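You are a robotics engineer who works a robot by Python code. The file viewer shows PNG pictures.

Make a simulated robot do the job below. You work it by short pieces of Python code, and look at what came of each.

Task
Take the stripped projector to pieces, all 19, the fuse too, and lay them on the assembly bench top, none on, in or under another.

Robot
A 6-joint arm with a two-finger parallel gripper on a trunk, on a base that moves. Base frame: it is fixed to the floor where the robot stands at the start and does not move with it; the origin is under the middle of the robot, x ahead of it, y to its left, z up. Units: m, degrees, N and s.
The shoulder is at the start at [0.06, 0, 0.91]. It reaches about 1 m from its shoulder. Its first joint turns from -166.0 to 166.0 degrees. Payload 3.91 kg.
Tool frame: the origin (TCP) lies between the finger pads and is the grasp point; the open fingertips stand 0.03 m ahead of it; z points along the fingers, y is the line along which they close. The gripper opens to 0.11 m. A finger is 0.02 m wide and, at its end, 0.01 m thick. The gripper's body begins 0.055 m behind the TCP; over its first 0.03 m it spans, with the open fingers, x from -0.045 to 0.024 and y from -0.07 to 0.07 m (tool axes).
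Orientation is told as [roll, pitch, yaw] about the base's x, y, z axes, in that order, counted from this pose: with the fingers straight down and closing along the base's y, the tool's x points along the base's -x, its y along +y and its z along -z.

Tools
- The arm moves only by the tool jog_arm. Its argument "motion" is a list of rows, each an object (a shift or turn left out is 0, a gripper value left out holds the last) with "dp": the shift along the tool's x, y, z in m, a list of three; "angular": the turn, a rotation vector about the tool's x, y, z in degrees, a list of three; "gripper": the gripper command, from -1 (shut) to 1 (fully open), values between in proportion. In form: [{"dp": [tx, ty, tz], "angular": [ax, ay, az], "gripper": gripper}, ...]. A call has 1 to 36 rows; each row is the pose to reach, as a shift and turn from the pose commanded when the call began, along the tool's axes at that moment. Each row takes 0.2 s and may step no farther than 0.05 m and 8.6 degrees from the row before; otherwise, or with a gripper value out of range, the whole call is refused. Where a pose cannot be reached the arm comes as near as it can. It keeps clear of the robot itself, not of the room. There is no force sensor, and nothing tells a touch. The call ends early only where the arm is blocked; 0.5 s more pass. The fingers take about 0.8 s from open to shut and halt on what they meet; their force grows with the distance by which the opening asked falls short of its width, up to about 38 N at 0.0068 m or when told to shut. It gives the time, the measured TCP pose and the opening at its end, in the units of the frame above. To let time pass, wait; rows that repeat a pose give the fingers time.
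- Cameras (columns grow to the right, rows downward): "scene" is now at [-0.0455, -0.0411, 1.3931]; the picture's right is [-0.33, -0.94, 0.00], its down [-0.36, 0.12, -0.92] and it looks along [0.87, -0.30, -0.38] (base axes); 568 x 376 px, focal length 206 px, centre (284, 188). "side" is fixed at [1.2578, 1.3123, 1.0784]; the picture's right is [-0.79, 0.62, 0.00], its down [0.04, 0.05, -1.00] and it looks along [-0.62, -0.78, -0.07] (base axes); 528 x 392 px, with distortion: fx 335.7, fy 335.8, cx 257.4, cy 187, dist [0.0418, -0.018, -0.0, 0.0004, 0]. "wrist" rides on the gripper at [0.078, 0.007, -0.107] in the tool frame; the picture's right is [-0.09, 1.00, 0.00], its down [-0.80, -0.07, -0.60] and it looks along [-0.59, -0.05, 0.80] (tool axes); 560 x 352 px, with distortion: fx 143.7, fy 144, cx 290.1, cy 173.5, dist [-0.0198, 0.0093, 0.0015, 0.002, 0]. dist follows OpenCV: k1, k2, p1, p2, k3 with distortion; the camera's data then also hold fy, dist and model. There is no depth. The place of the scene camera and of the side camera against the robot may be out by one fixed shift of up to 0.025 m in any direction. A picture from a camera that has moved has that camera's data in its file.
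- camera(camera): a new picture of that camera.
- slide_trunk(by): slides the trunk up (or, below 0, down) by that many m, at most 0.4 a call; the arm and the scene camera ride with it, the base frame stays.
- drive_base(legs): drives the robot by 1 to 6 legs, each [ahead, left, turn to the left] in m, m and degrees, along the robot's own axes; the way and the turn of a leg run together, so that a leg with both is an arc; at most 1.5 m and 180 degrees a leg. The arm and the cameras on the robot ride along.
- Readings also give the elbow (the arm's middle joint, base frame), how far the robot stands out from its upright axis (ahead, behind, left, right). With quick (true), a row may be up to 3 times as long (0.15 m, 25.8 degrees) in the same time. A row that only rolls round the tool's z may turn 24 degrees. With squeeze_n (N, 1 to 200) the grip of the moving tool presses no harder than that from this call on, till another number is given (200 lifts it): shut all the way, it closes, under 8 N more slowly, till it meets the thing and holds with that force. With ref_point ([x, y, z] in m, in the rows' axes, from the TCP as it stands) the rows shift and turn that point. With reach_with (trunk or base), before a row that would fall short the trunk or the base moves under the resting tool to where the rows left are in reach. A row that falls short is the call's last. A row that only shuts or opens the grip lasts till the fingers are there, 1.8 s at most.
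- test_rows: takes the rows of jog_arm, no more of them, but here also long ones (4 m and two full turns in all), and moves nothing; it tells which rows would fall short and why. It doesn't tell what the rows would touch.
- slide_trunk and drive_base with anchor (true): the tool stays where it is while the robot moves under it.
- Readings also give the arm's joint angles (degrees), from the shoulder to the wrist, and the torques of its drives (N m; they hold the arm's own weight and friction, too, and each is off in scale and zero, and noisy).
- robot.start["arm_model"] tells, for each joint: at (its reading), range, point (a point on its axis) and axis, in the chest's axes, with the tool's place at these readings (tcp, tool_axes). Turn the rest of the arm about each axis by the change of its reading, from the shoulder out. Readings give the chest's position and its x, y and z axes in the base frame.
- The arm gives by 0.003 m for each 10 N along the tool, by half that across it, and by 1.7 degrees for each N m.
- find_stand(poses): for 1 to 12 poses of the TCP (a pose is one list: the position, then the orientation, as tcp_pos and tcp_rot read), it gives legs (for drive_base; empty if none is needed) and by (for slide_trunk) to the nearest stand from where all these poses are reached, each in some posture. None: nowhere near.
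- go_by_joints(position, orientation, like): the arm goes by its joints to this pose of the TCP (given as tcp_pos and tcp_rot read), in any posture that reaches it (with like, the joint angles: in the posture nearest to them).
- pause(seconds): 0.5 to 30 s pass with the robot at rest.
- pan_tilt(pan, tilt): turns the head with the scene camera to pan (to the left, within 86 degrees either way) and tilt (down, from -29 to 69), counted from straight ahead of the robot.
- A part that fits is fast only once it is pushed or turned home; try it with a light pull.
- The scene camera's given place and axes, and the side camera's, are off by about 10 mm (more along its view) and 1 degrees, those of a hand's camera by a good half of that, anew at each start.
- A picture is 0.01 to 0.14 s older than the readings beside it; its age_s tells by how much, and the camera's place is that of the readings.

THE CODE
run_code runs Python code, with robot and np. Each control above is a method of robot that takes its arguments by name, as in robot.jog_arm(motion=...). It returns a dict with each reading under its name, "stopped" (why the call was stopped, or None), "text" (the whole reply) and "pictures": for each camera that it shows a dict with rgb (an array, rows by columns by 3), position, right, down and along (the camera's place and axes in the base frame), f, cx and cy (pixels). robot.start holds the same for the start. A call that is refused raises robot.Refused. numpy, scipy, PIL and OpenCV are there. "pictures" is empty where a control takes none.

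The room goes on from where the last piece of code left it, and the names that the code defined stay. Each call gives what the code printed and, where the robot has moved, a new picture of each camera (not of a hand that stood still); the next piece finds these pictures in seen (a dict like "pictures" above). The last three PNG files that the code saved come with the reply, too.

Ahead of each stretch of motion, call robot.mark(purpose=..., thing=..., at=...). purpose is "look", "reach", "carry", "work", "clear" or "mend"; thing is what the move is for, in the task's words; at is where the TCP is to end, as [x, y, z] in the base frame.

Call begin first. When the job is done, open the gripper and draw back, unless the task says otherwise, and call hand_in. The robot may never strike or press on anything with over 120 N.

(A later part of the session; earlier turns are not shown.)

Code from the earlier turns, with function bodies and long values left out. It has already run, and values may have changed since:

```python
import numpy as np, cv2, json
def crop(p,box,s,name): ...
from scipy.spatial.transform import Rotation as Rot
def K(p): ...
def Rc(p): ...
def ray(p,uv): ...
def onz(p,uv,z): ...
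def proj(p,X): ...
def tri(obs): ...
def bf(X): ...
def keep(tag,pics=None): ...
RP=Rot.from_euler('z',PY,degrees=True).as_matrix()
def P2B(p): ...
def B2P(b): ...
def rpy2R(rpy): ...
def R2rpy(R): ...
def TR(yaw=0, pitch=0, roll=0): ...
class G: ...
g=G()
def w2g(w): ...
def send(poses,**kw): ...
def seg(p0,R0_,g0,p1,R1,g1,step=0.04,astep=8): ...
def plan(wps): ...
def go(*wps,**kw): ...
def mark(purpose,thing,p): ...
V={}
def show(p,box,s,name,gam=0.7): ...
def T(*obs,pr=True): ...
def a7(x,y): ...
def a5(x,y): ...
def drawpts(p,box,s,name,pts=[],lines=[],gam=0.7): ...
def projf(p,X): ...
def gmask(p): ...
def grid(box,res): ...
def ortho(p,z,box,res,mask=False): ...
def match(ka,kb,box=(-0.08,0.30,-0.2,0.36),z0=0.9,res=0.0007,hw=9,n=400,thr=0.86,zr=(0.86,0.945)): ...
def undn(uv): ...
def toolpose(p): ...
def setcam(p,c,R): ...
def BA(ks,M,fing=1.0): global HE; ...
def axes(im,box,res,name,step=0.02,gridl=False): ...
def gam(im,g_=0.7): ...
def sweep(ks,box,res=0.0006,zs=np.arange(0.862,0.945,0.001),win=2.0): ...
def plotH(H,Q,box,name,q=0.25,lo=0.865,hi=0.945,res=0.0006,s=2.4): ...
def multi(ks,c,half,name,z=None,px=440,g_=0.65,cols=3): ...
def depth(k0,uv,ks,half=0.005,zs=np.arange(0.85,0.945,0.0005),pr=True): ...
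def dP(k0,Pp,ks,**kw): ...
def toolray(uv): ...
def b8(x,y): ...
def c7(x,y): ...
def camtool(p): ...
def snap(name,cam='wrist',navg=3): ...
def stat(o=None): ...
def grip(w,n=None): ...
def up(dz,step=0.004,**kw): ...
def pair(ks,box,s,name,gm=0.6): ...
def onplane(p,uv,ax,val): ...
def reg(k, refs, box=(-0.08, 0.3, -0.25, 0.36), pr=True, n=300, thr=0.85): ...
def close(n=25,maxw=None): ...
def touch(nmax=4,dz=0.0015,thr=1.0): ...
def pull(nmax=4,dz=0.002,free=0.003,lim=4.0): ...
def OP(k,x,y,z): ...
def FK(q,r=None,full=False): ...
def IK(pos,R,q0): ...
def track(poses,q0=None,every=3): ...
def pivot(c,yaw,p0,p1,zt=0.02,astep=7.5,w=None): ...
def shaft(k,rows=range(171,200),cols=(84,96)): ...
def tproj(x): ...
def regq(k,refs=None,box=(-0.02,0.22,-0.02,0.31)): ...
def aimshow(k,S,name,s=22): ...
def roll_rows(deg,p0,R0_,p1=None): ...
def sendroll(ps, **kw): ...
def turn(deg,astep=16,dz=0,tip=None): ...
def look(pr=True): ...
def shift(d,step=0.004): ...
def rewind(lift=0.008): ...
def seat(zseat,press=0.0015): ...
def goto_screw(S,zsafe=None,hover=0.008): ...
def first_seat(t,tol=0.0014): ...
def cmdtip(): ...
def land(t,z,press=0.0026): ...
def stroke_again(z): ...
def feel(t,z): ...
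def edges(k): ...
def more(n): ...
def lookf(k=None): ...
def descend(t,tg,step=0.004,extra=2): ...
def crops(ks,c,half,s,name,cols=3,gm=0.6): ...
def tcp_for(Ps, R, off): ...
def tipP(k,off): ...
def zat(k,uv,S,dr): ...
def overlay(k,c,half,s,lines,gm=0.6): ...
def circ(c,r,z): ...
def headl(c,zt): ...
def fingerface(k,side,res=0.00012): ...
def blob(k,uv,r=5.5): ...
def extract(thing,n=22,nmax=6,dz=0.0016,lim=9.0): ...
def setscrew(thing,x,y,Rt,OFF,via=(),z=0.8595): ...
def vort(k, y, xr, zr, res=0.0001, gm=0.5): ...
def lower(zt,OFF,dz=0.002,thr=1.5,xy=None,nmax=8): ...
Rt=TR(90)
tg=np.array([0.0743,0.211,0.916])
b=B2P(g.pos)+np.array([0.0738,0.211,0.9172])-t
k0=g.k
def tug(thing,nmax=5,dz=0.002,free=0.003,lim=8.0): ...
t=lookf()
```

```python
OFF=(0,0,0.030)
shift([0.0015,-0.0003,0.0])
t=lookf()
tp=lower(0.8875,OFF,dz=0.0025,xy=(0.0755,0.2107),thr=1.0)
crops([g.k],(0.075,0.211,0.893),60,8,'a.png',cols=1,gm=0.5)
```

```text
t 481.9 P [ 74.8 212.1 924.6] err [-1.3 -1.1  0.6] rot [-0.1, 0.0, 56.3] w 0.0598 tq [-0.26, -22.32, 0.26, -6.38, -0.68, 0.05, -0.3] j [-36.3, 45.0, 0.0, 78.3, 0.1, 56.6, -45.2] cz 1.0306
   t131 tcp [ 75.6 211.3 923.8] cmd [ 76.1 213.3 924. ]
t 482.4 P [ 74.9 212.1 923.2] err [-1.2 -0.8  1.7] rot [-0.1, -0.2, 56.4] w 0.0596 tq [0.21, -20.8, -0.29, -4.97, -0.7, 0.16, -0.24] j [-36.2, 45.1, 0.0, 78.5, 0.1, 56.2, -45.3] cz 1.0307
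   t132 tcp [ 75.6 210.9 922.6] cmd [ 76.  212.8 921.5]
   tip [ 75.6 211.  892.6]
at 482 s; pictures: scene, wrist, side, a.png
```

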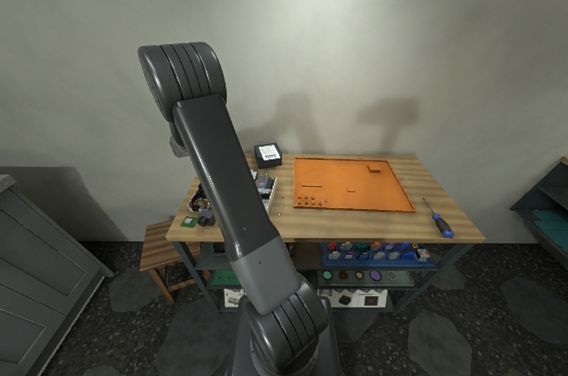

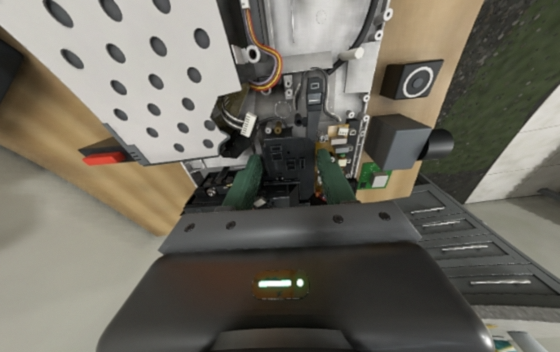

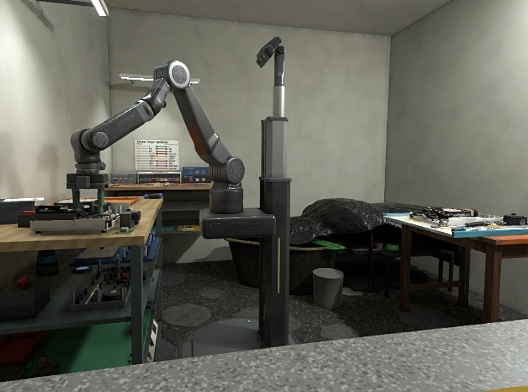

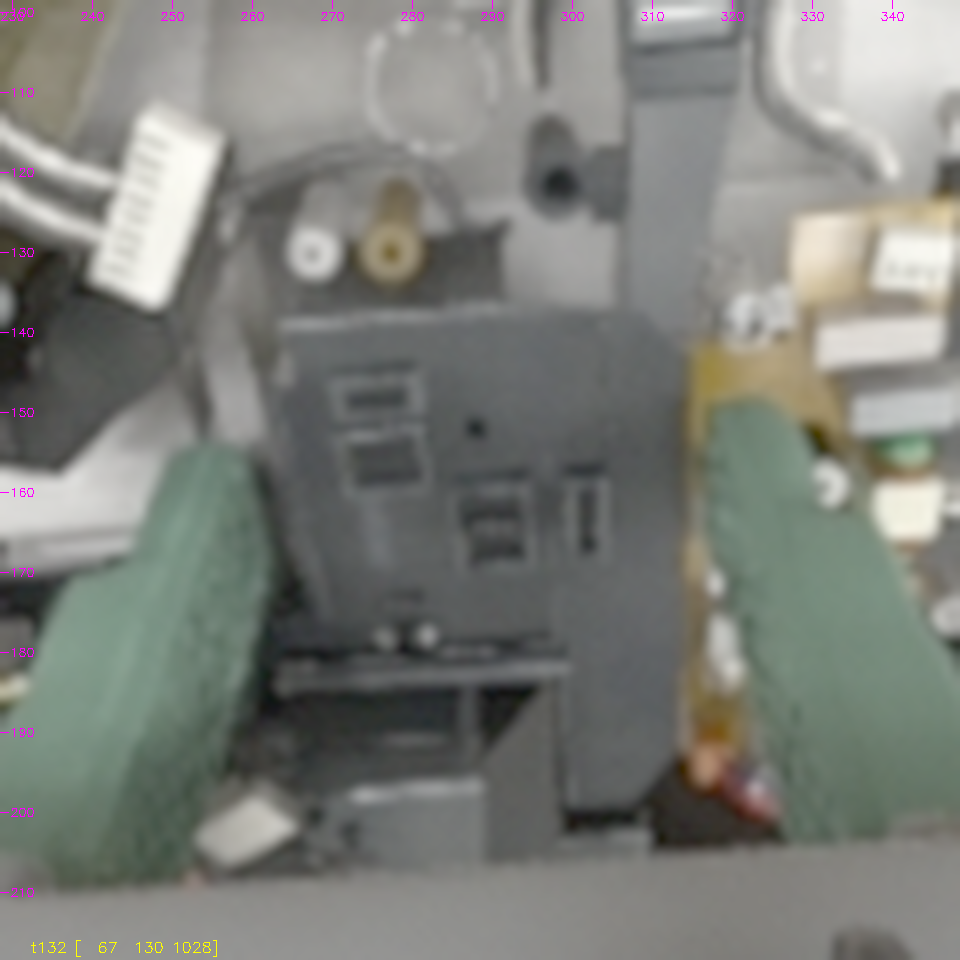

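```python
def rotd(k,k0):
    R1=camtool(V[k])[1];R0_=camtool(V[k0])[1];return (Rot.from_matrix(R1@R0_.T).as_rotvec(degrees=True)@RP).round(2)
for k in ['t127','t128','t129','t131','t132']: print(k,rotd(k,'t130'),(B2P(camtool(V[k])[0])*1000).round(2))
for k in ['t119','t123','t124','t125']: print(k,rotd(k,'t122'))
for k in ['t106']: print(k,rotd(k,'t107'))
multi(['w2','e63','t21','t24','t10','f1'],(0.100,0.225,0.894),0.03,'c.png',g_=0.4)
crops(['f1','t117','t118'],(0.100,0.215,0.89),34,6,'b.png',gm=0.4)
```

```text
t127 [ 0.02  0.   -0.02] [ 75.04 210.63 934.72]
t128 [ 0.06 -0.16 -0.02] [ 73.32 211.16 922.26]
t129 [ 0.06 -0.17 -0.01] [ 73.3  211.17 922.27]
t131 [ 0.04  0.04 -0.  ] [ 75.56 211.35 923.77]
t132 [ 0.14 -0.07  0.08] [ 75.56 210.85 922.62]
t119 [ 0.27 -0.15  0.01]
t123 [-0.02 -0.09 -0.  ]
t124 [ 0.01 -0.24 -0.01]
t125 [-0.01 -0.24 -0.03]
t106 [ 0.06 -0.13  0.04]
at 482 s; pictures: c.png, b.png
```

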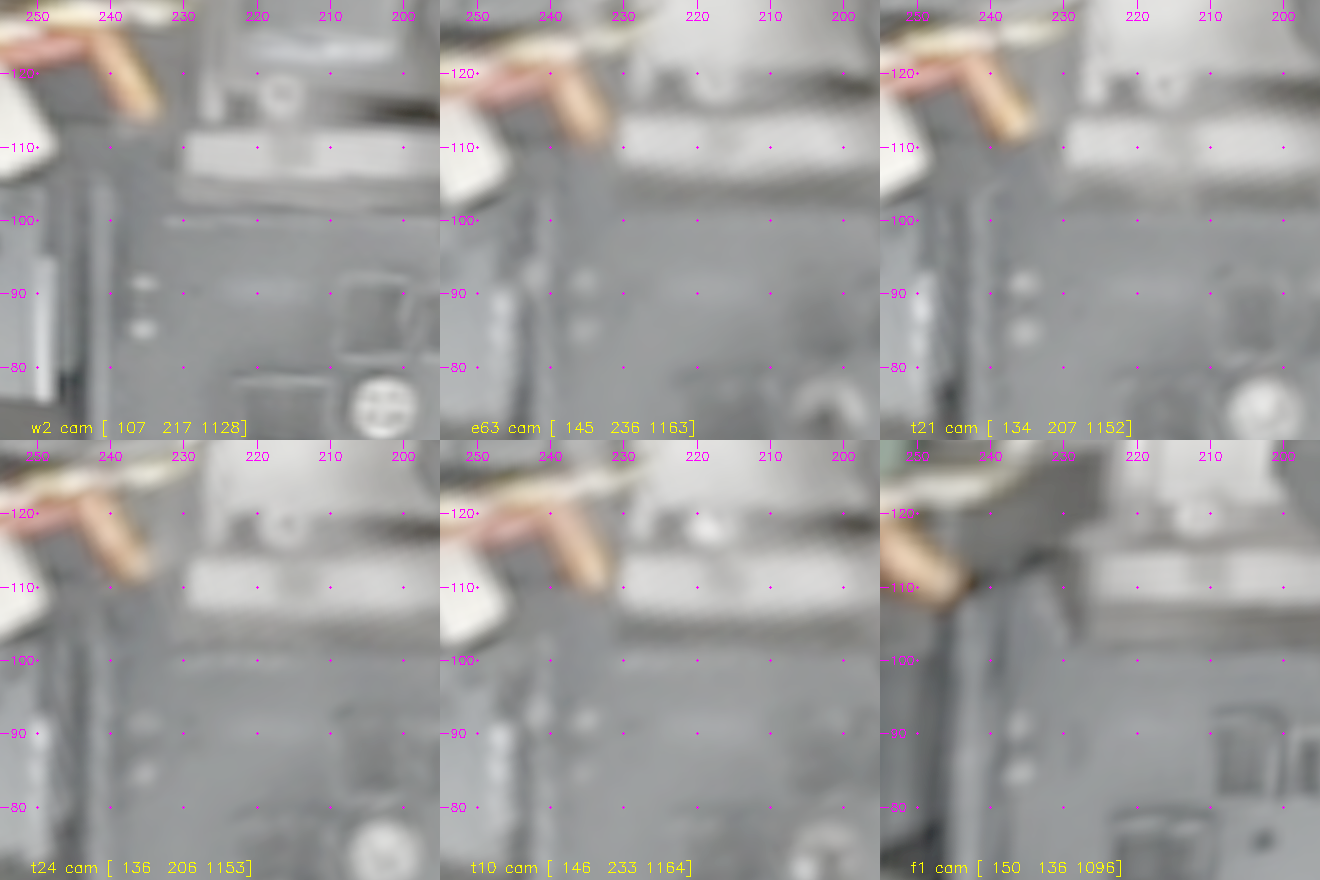

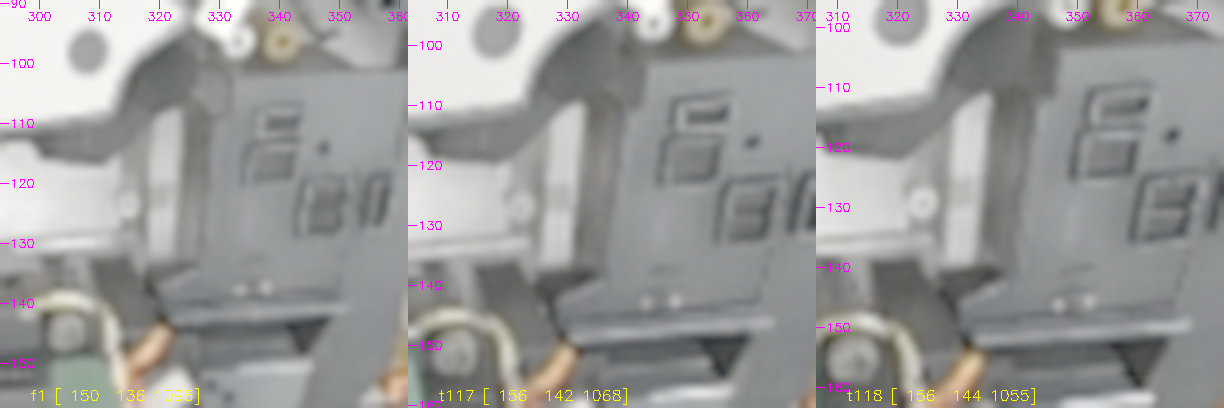

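```python
go({'p':B2P(g.pos)+[0,0,0.003]},{'p':B2P(g.pos)+[0.0023,-0.0025,0.003],'w':0.066},squeeze_n=200)
stat(send([(g.pos,g.R,g.grip)]))
t=lookf()
tp=lower(0.8875,OFF,dz=0.0028,xy=(0.078,0.2085),thr=1.2)
crops([g.k],(0.075,0.211,0.893),60,8,'a.png',cols=1,gm=0.5)
```

```text
t 483.3 P [ 74.3 208.6 923.9] err [-4.  -1.8 -0.6] rot [-0.1, -0.1, 56.4] w 0.0657 tq [-1.1, -22.31, -0.09, -6.43, -0.69, 0.03, -0.2] j [-36.1, 44.8, 0.0, 78.6, 0.1, 56.4, -45.5] cz 1.0306
t 483.6 P [ 74.3 208.7 923.9] err [-4.  -1.6 -0.6] rot [-0.1, -0.1, 56.4] w 0.0657 tq [-0.78, -22.45, -0.23, -6.33, -0.72, 0.02, -0.24] j [-36.1, 44.8, 0.0, 78.6, 0.1, 56.4, -45.5] cz 1.0306
   t133 tcp [ 76.  208.7 924.3] cmd [ 78.3 210.3 924.5]
t 484.1 P [ 77.1 209.4 921.4] err [-2.  -0.8 -0.3] rot [0.0, -0.1, 56.4] w 0.0657 tq [-0.58, -23.22, -0.17, -6.27, -0.56, -0.09, -0.26] j [-35.8, 45.2, 0.0, 78.5, 0.1, 56.1, -45.7] cz 1.0306
   t134 tcp [ 78.3 207.9 921.2] cmd [ 79.1 210.2 921.7]
   tip [ 78.3 208.  891.2]
t 484.6 P [ 77.1 210.1 918.3] err [-1.8 -0.4 -0.6] rot [-0.1, -0.1, 56.4] w 0.0657 tq [-0.53, -22.99, -0.17, -6.05, -0.72, -0.07, -0.24] j [-35.9, 45.5, 0.0, 78.5, 0.1, 55.8, -45.6] cz 1.0306
   t135 tcp [ 78.3 209.1 918.1] cmd [ 78.9 210.4 918.9]
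   tip [ 78.4 209.2 888.1]
t 485.1 P [ 77.9 207.6 917.5] err [-0.8 -2.4 -0.4] rot [-0.1, -0.1, 56.4] w 0.0657 tq [-0.56, -22.63, -0.15, -6.16, -0.62, -0.14, -0.3] j [-35.8, 45.5, 0.0, 78.6, 0.1, 55.6, -45.7] cz 1.0306
   t136 tcp [ 78.5 208.  917.2] cmd [ 78.7 210.  917.9]
   tip [ 78.5 208.1 887.2]
at 485 s; pictures: scene, wrist, side, a.png
```

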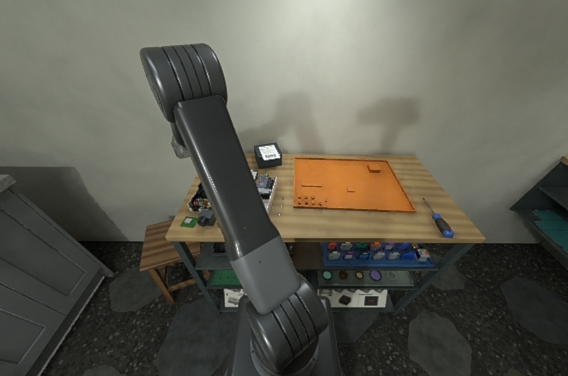

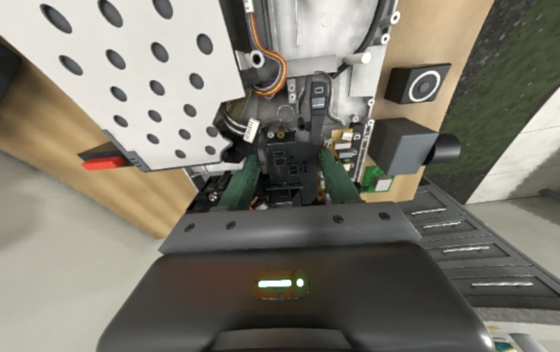

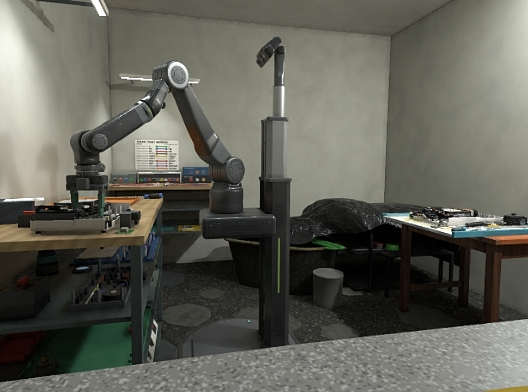

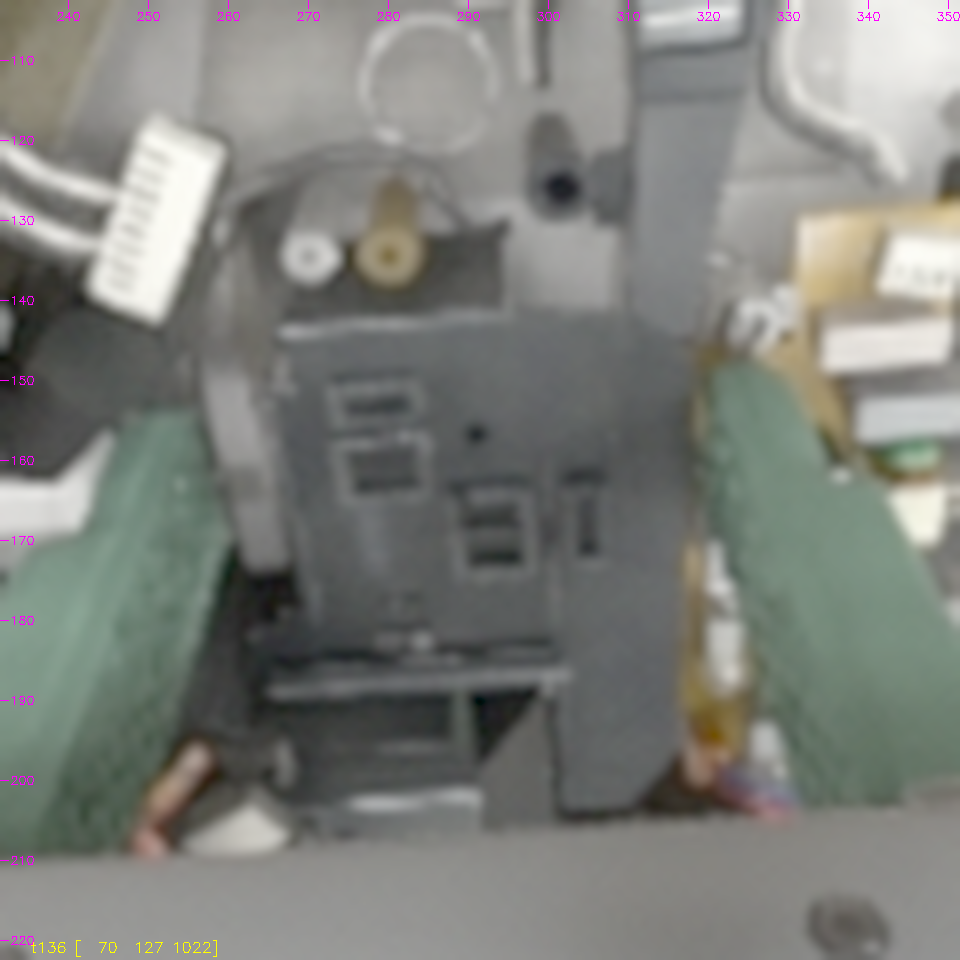

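```python
go({'p':B2P(g.pos)+[-0.002,0,0],'w':0.060},squeeze_n=25)
close(25,0.064)
t=lookf();k0=g.k
print('centre from width',47.3+g.r['grip_width']*500)
```

```text
t 485.8 P [ 75.6 209.3 916.6] err [-1.1 -0.7 -1.3] rot [0.0, -0.2, 56.3] w 0.0601 tq [-1.63, -23.25, 0.14, -5.67, -0.51, 0.09, -0.23] j [-36.1, 45.4, 0.0, 79.0, 0.0, 55.5, -45.4] cz 1.0306
t 486.8 P [ 75.6 209.4 916.6] err [-1.1 -0.6 -1.3] rot [-0.3, 0.0, 56.3] w 0.0573 tq [-1.95, -23.25, -0.04, -4.64, -0.11, 0.73, -0.22] j [-36.2, 45.3, 0.0, 79.2, -0.2, 55.2, -45.1] cz 1.0306
   t137 tcp [ 76.3 208.4 917.1] cmd [ 76.7 210.  917.9]
centre from width 75.94999999999999
at 487 s; pictures: scene, wrist, side
```

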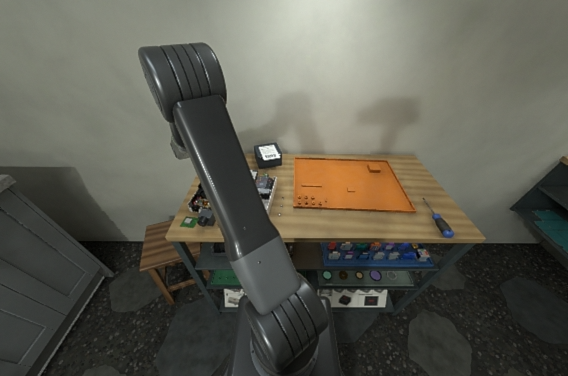

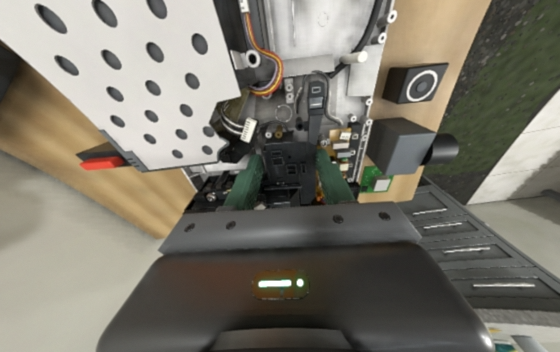

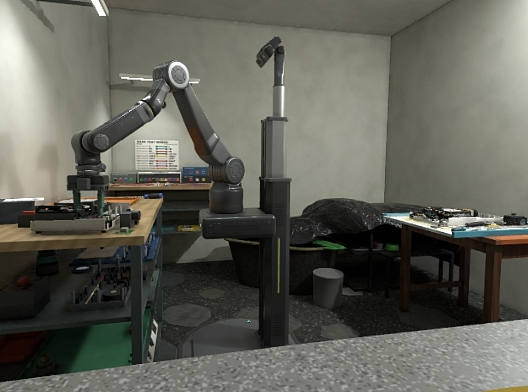

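```python
print(tug('duct'))
t=lookf()
pair([k0,g.k],(220,80,360,210),5,'a.png',0.5)
```

```text
t 487.4 P [ 74.3 209.4 919.2] err [-2.4 -0.6 -0.7] rot [-0.2, 0.0, 56.3] w 0.0573 tq [-1.05, -23.03, 0.04, -6.27, -0.72, 0.15, -0.24] j [-36.2, 45.1, 0.0, 79.1, -0.2, 55.6, -45.1] cz 1.0307
t 487.8 P [ 75.  208.8 921.3] err [-1.7 -1.2 -0.6] rot [-0.2, 0.1, 56.3] w 0.0573 tq [-0.61, -23.25, -0.04, -6.42, -0.75, 0.08, -0.23] j [-36.1, 45.1, 0.0, 78.7, -0.2, 56.0, -45.2] cz 1.0306
True
   t138 tcp [ 76.8 208.4 921.1] cmd [ 76.7 210.  921.9]
at 488 s; pictures: scene, wrist, side, a.png
```

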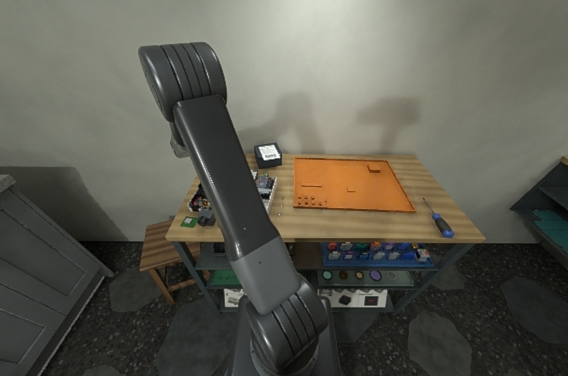

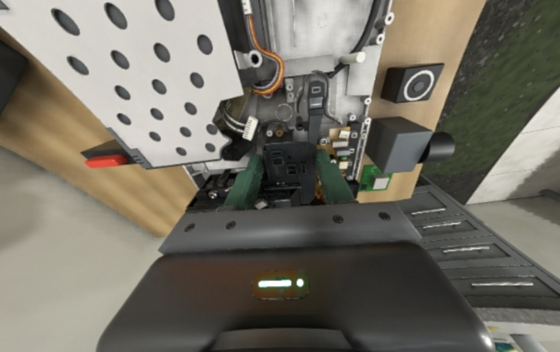

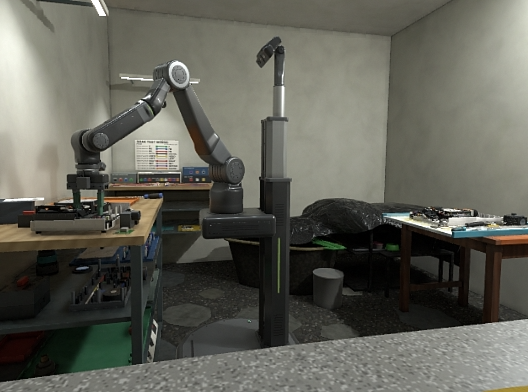

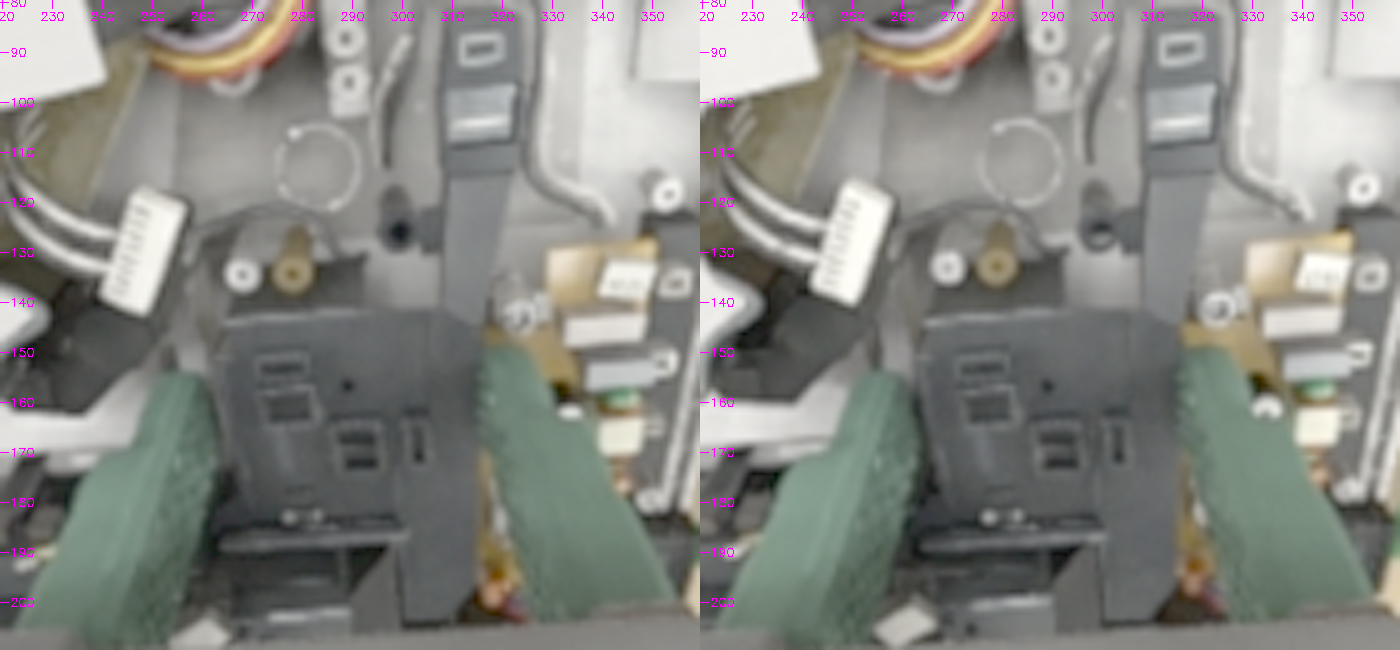

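```python
mark('carry','duct',(0.262,0.06,0.91))
def rise(dzs,dxy=(0,0),lim=3.0,step=0.006):
    q0=g.r['joint torques'][1];w0=g.r['grip_width']
    for dz in dzs:
        shift([dxy[0],dxy[1],dz],step=step)
        if q0-g.r['joint torques'][1]>lim or abs(g.r['grip_width']-w0)>0.002: print('SNAG');return False
    return True
print(rise([0.007,0.007,0.008,0.01],(-0.0006,0)))
t=lookf()
pair([k0,g.k],(220,70,360,210),5,'a.png',0.5)
q=snap('q1','side',6);show(q,(40,170,140,240),10,'b.png')
```

```text
t 488.5 P [ 73.2 208.3 928.8] err [-3.  -1.7 -0.1] rot [-0.2, 0.0, 56.3] w 0.0573 tq [-0.9, -22.37, 0.14, -6.27, -0.75, 0.03, -0.21] j [-36.2, 44.2, 0.0, 78.9, -0.2, 56.6, -45.1] cz 1.0306
t 489.2 P [ 74.2 207.9 936. ] err [-1.4 -2.1  0.1] rot [-0.3, -0.1, 56.3] w 0.0572 tq [-0.77, -22.42, -0.21, -5.88, -0.87, 0.3, -0.19] j [-36.1, 43.6, 0.0, 78.7, -0.1, 57.4, -45.3] cz 1.0306
t 490.0 P [ 72.7 208.  943.7] err [-2.2 -2.  -0.2] rot [-0.2, 0.1, 56.3] w 0.0572 tq [-0.96, -22.76, -0.12, -6.32, -0.86, 0.01, -0.22] j [-36.3, 42.9, 0.0, 78.4, -0.2, 58.5, -45.0] cz 1.0306
t 490.7 P [ 72.3 207.6 952.8] err [-2.  -2.4 -1.1] rot [-0.2, 0.0, 56.3] w 0.0572 tq [-0.43, -21.73, -0.56, -6.84, -0.74, 0.03, -0.25] j [-36.3, 42.1, 0.0, 78.0, -0.2, 59.7, -45.0] cz 1.0306
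True
   t139 tcp [ 74.1 208.1 953.2] cmd [ 74.3 210.  953.9]
at 491 s; pictures: scene, wrist, side, a.png, b.png
```

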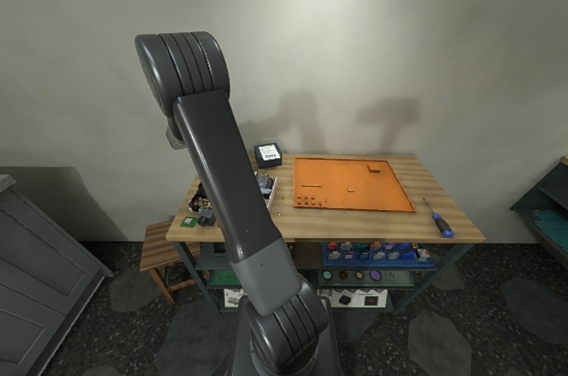

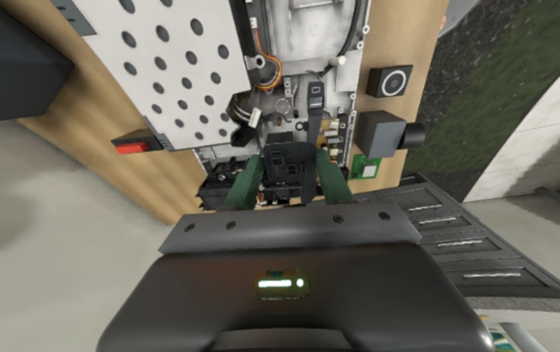

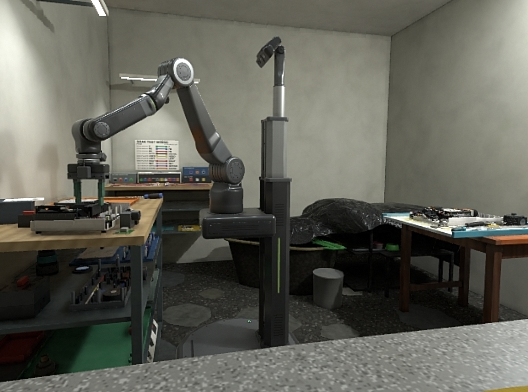

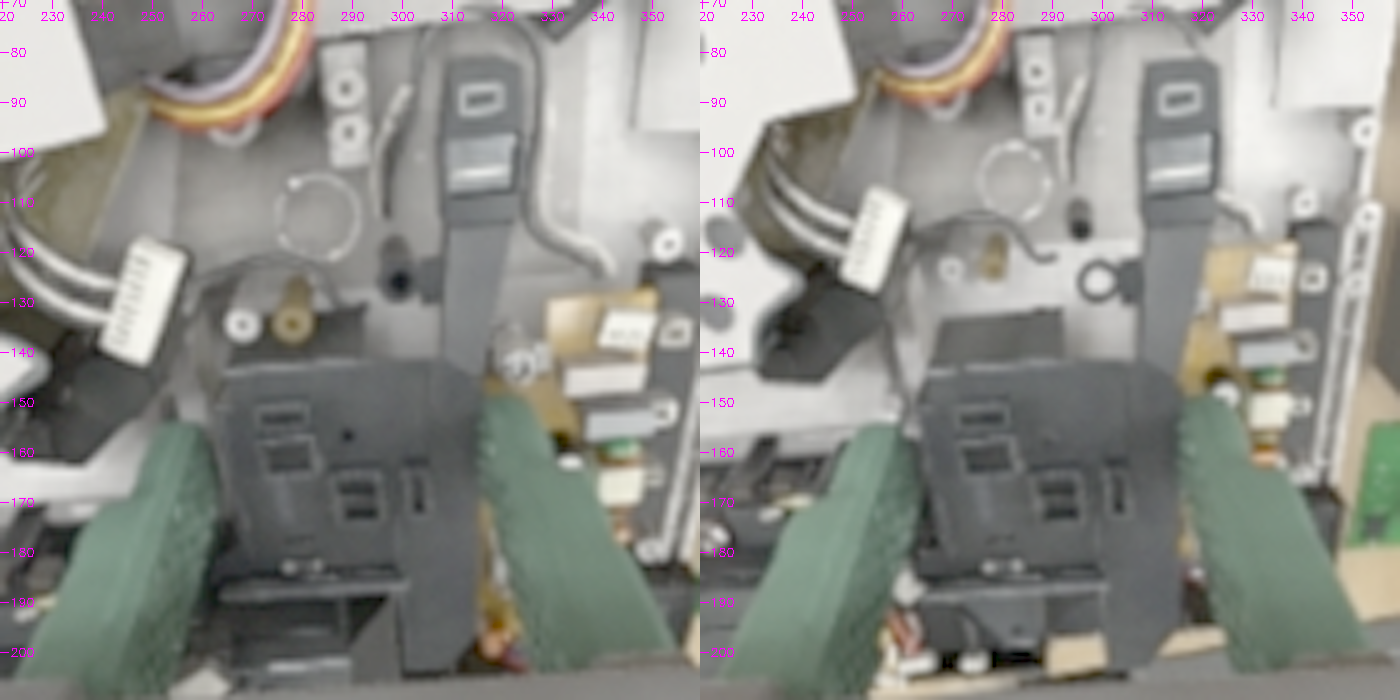

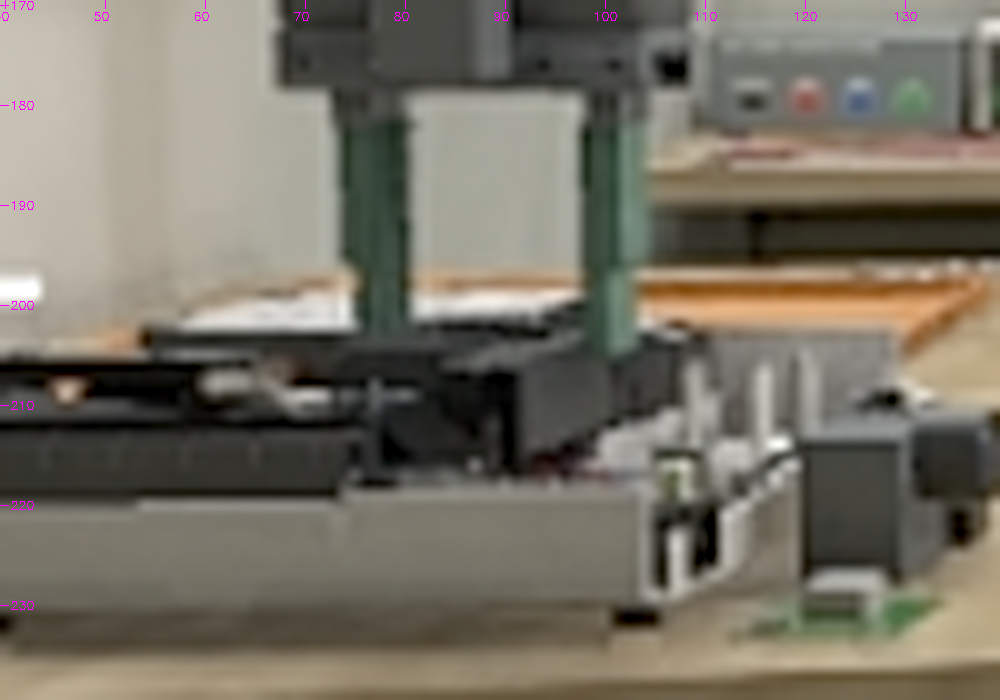

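```python
def setdown(z_lo,dz=0.0025,thr=1.0):
    q0=np.array(g.r['joint torques']);e0=g.r['tcp_pos'][2]-g.pos[2]
    while B2P(g.pos)[2]>z_lo:
        up(-dz);q=np.array(g.r['joint torques'])
        if q[1]-q0[1]>thr and (q[3]-q0[3]>0.4 or q[1]-q0[1]>2*thr): return True
    return False
tg=np.array([0.052,-0.425,0.909]);mark('carry','duct',tg-[0,0,0.008])
go({'p':[0.072,0.208,0.985],'step':0.02},{'p':[0.068,0.19,1.015]},{'p':[0.055,-0.37,1.005],'R':TR(86),'step':0.048},{'p':tg+[0,0,0.05],'R':TR(85)},{'p':tg+[0,0,0.015],'step':0.02},{'p':tg,'step':0.008})
snap('g1');snap('g1s','side',4);snap('g1c','scene',4)
show(V['g1'],(180,40,400,220),4,'a.png');show(V['g1s'],(130,170,210,230),10,'b.png')
```

```text
t 496.0 P [  48.3 -425.4  909.2] err [-3.7 -0.4  0.2] rot [0.1, 0.0, 51.6] w 0.0572 tq [-0.72, -21.7, 0.16, -5.49, -0.68, -0.09, -0.25] j [37.4, 42.3, 0.0, 87.2, -0.2, 50.5, -114.0] cz 1.0302
at 496 s; pictures: scene, wrist, side, a.png, b.png
```

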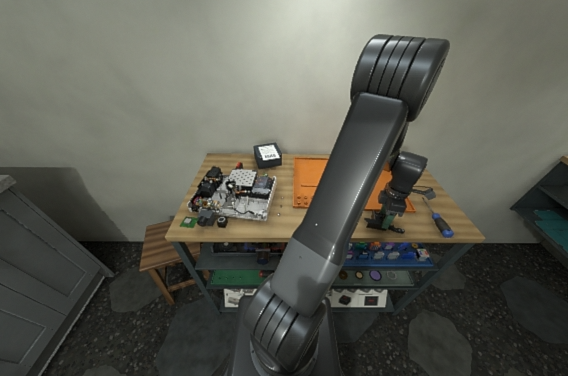

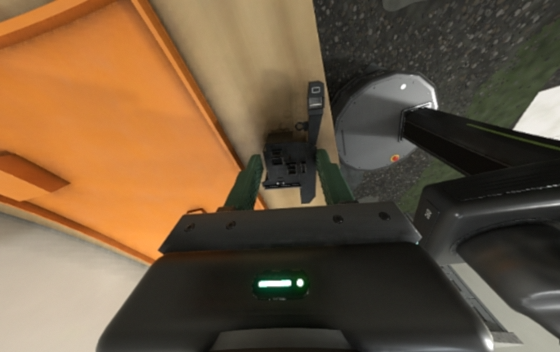

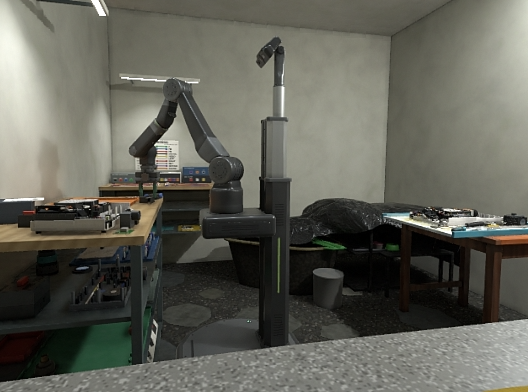

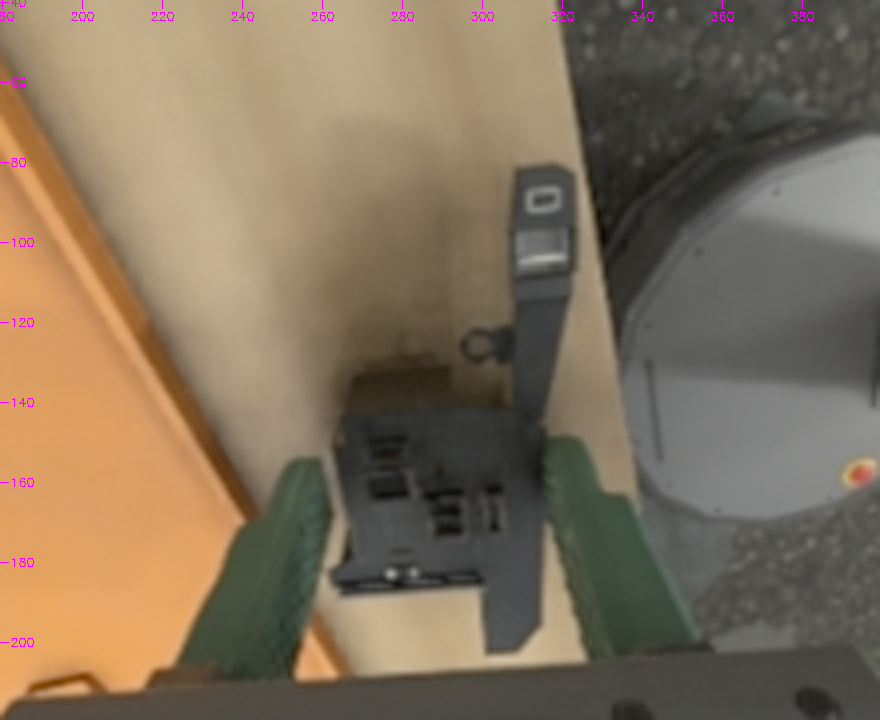

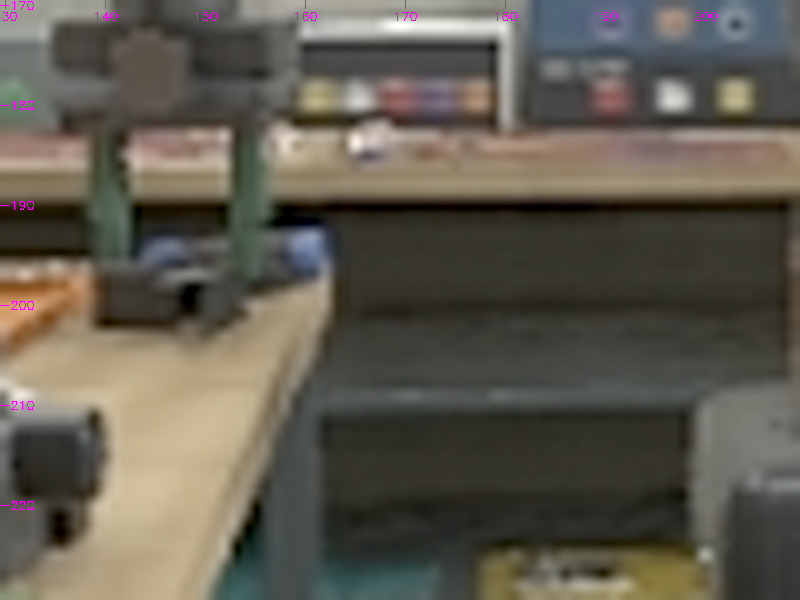

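```python
go({'p':B2P(g.pos)+[0.011,0,-0.002],'R':TR(88),'step':0.008})
print(setdown(0.888))
snap('g2');show(V['g2'],(180,40,400,220),4,'a.png')
```

```text
t 496.9 P [  60.  -424.6  906.3] err [-3.   0.4 -0.7] rot [-0.2, -0.1, 54.4] w 0.0572 tq [-0.43, -21.55, -0.15, -5.94, -0.59, -0.04, -0.25] j [36.9, 43.4, 0.0, 85.6, 0.2, 50.8, -116.6] cz 1.0302
t 497.5 P [  61.6 -425.5  904.7] err [-1.4 -0.5  0.2] rot [-0.2, -0.1, 54.4] w 0.0572 tq [-1.33, -21.67, 0.13, -4.98, -0.57, -0.05, -0.23] j [37.0, 43.7, 0.0, 85.3, 0.2, 50.8, -116.7] cz 1.0303
t 497.8 P [  61.5 -425.4  904.7] err [-1.5 -0.4  2.7] rot [-0.2, -0.1, 54.4] w 0.0571 tq [-0.52, -17.72, -0.07, -4.1, -0.34, -0.16, -0.28] j [37.0, 43.7, 0.0, 85.3, 0.2, 50.8, -116.7] cz 1.0304
True
at 498 s; pictures: scene, wrist, side, a.png
```

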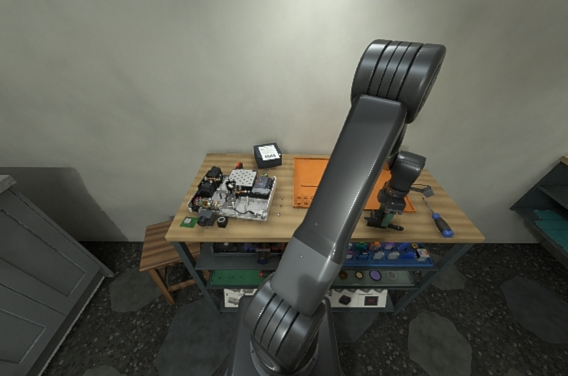

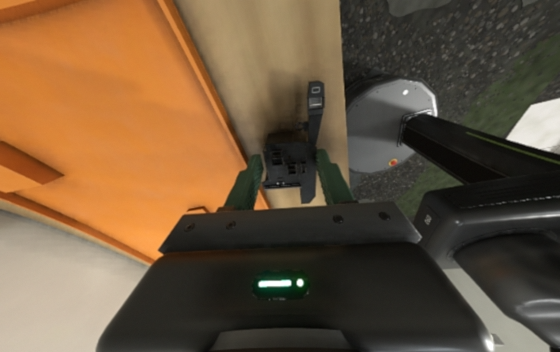

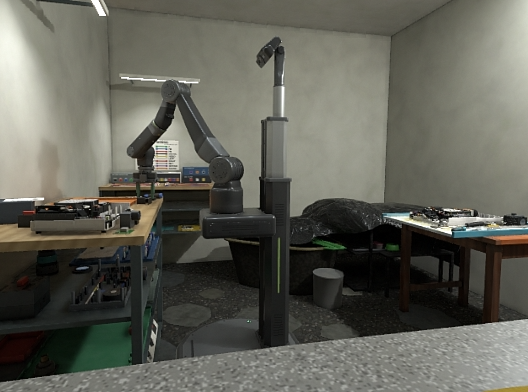

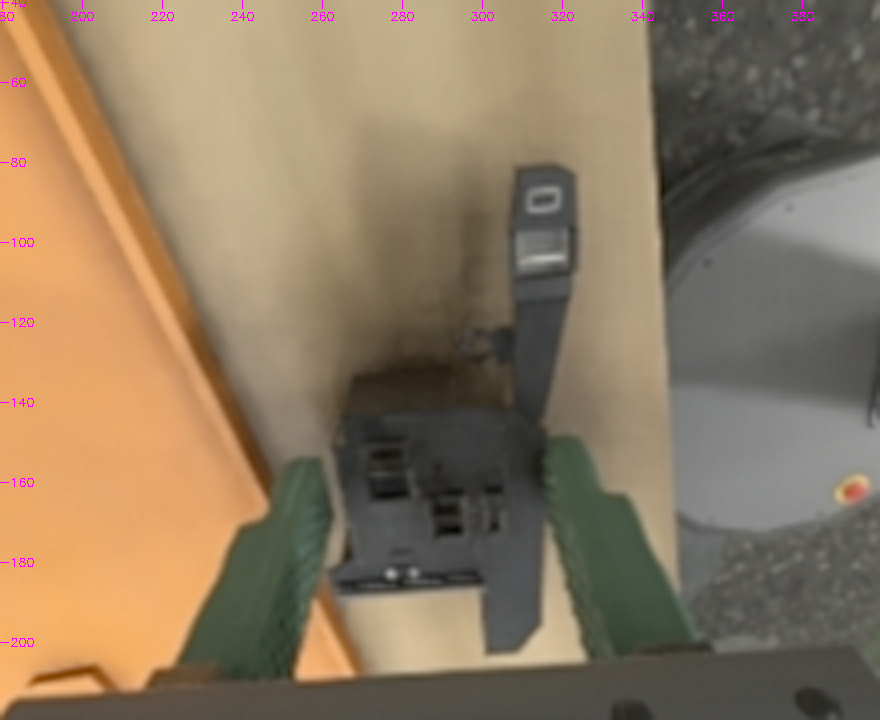

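```python
up(0.0022)
mark('clear','duct',B2P(g.pos)+[0,0,0.07])
grip(0.070,200)
go({'p':B2P(g.pos)+[0,0,0.025],'step':0.025},{'p':B2P(g.pos)+[0,0.0,0.07]})
snap('g3');show(V['g3'],(200,60,380,220),4,'a.png')
REF2=['w1','w2','w3','w4','l4','k1','m4','d1','e1','t104','t112','f1','t127']
tg=np.array([0.0387,0.251,0.909]);mark('reach','fuse',tg)
go({'p':[0.052,-0.33,1.0],'R':TR(90),'w':0.06},{'p':[0.04,0.22,0.995],'w':0.011,'step':0.048},{'p':tg+[0.001,0.001,0.055]},{'p':tg+[0.001,0.002,0.03],'step':0.014})
t=lookf()
crops([g.k],(0.04,0.25,0.882),50,9,'b.png',cols=1,gm=0.55)
multi(['w3','t112','f1',g.k,'d1','l4'],(0.036,0.251,0.883),0.03,'c.png',g_=0.6)
```

```text
t 498.2 P [  61.5 -425.4  904.7] err [-1.5 -0.4  0.5] rot [-0.2, -0.1, 54.4] w 0.0571 tq [-0.67, -21.01, -0.23, -4.72, -0.62, -0.03, -0.19] j [37.0, 43.7, 0.0, 85.3, 0.2, 50.8, -116.7] cz 1.0302
t 499.1 P [  61.2 -426.2  903.8] err [-1.8 -1.2 -0.4] rot [-0.2, -0.2, 54.4] w 0.07 tq [-0.81, -22.18, 0.08, -5.4, -0.71, -0.12, -0.27] j [37.0, 43.8, 0.0, 85.3, 0.3, 50.8, -116.7] cz 1.0302
t 500.3 P [  60.3 -423.6  974.2] err [-2.7  1.4 -0. ] rot [-0.2, -0.2, 54.4] w 0.07 tq [-0.64, -19.74, -0.01, -6.73, -0.7, -0.09, -0.26] j [36.8, 37.2, 0.0, 82.6, 0.2, 60.1, -116.4] cz 1.0302
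t 505.1 P [ 38.3 250.9 939.3] err [-1.4 -2.1  0.3] rot [0.1, -0.1, 56.3] w 0.0115 tq [-0.56, -22.64, -0.3, -5.96, -0.65, -0.07, -0.26] j [-41.9, 43.5, 0.0, 78.1, 0.1, 58.4, -39.7] cz 1.0307
   t140 tcp [ 39.5 250.2 939. ] cmd [ 39.7 253.  939. ]
at 505 s; pictures: scene, wrist, side, a.png, b.png, c.png
```

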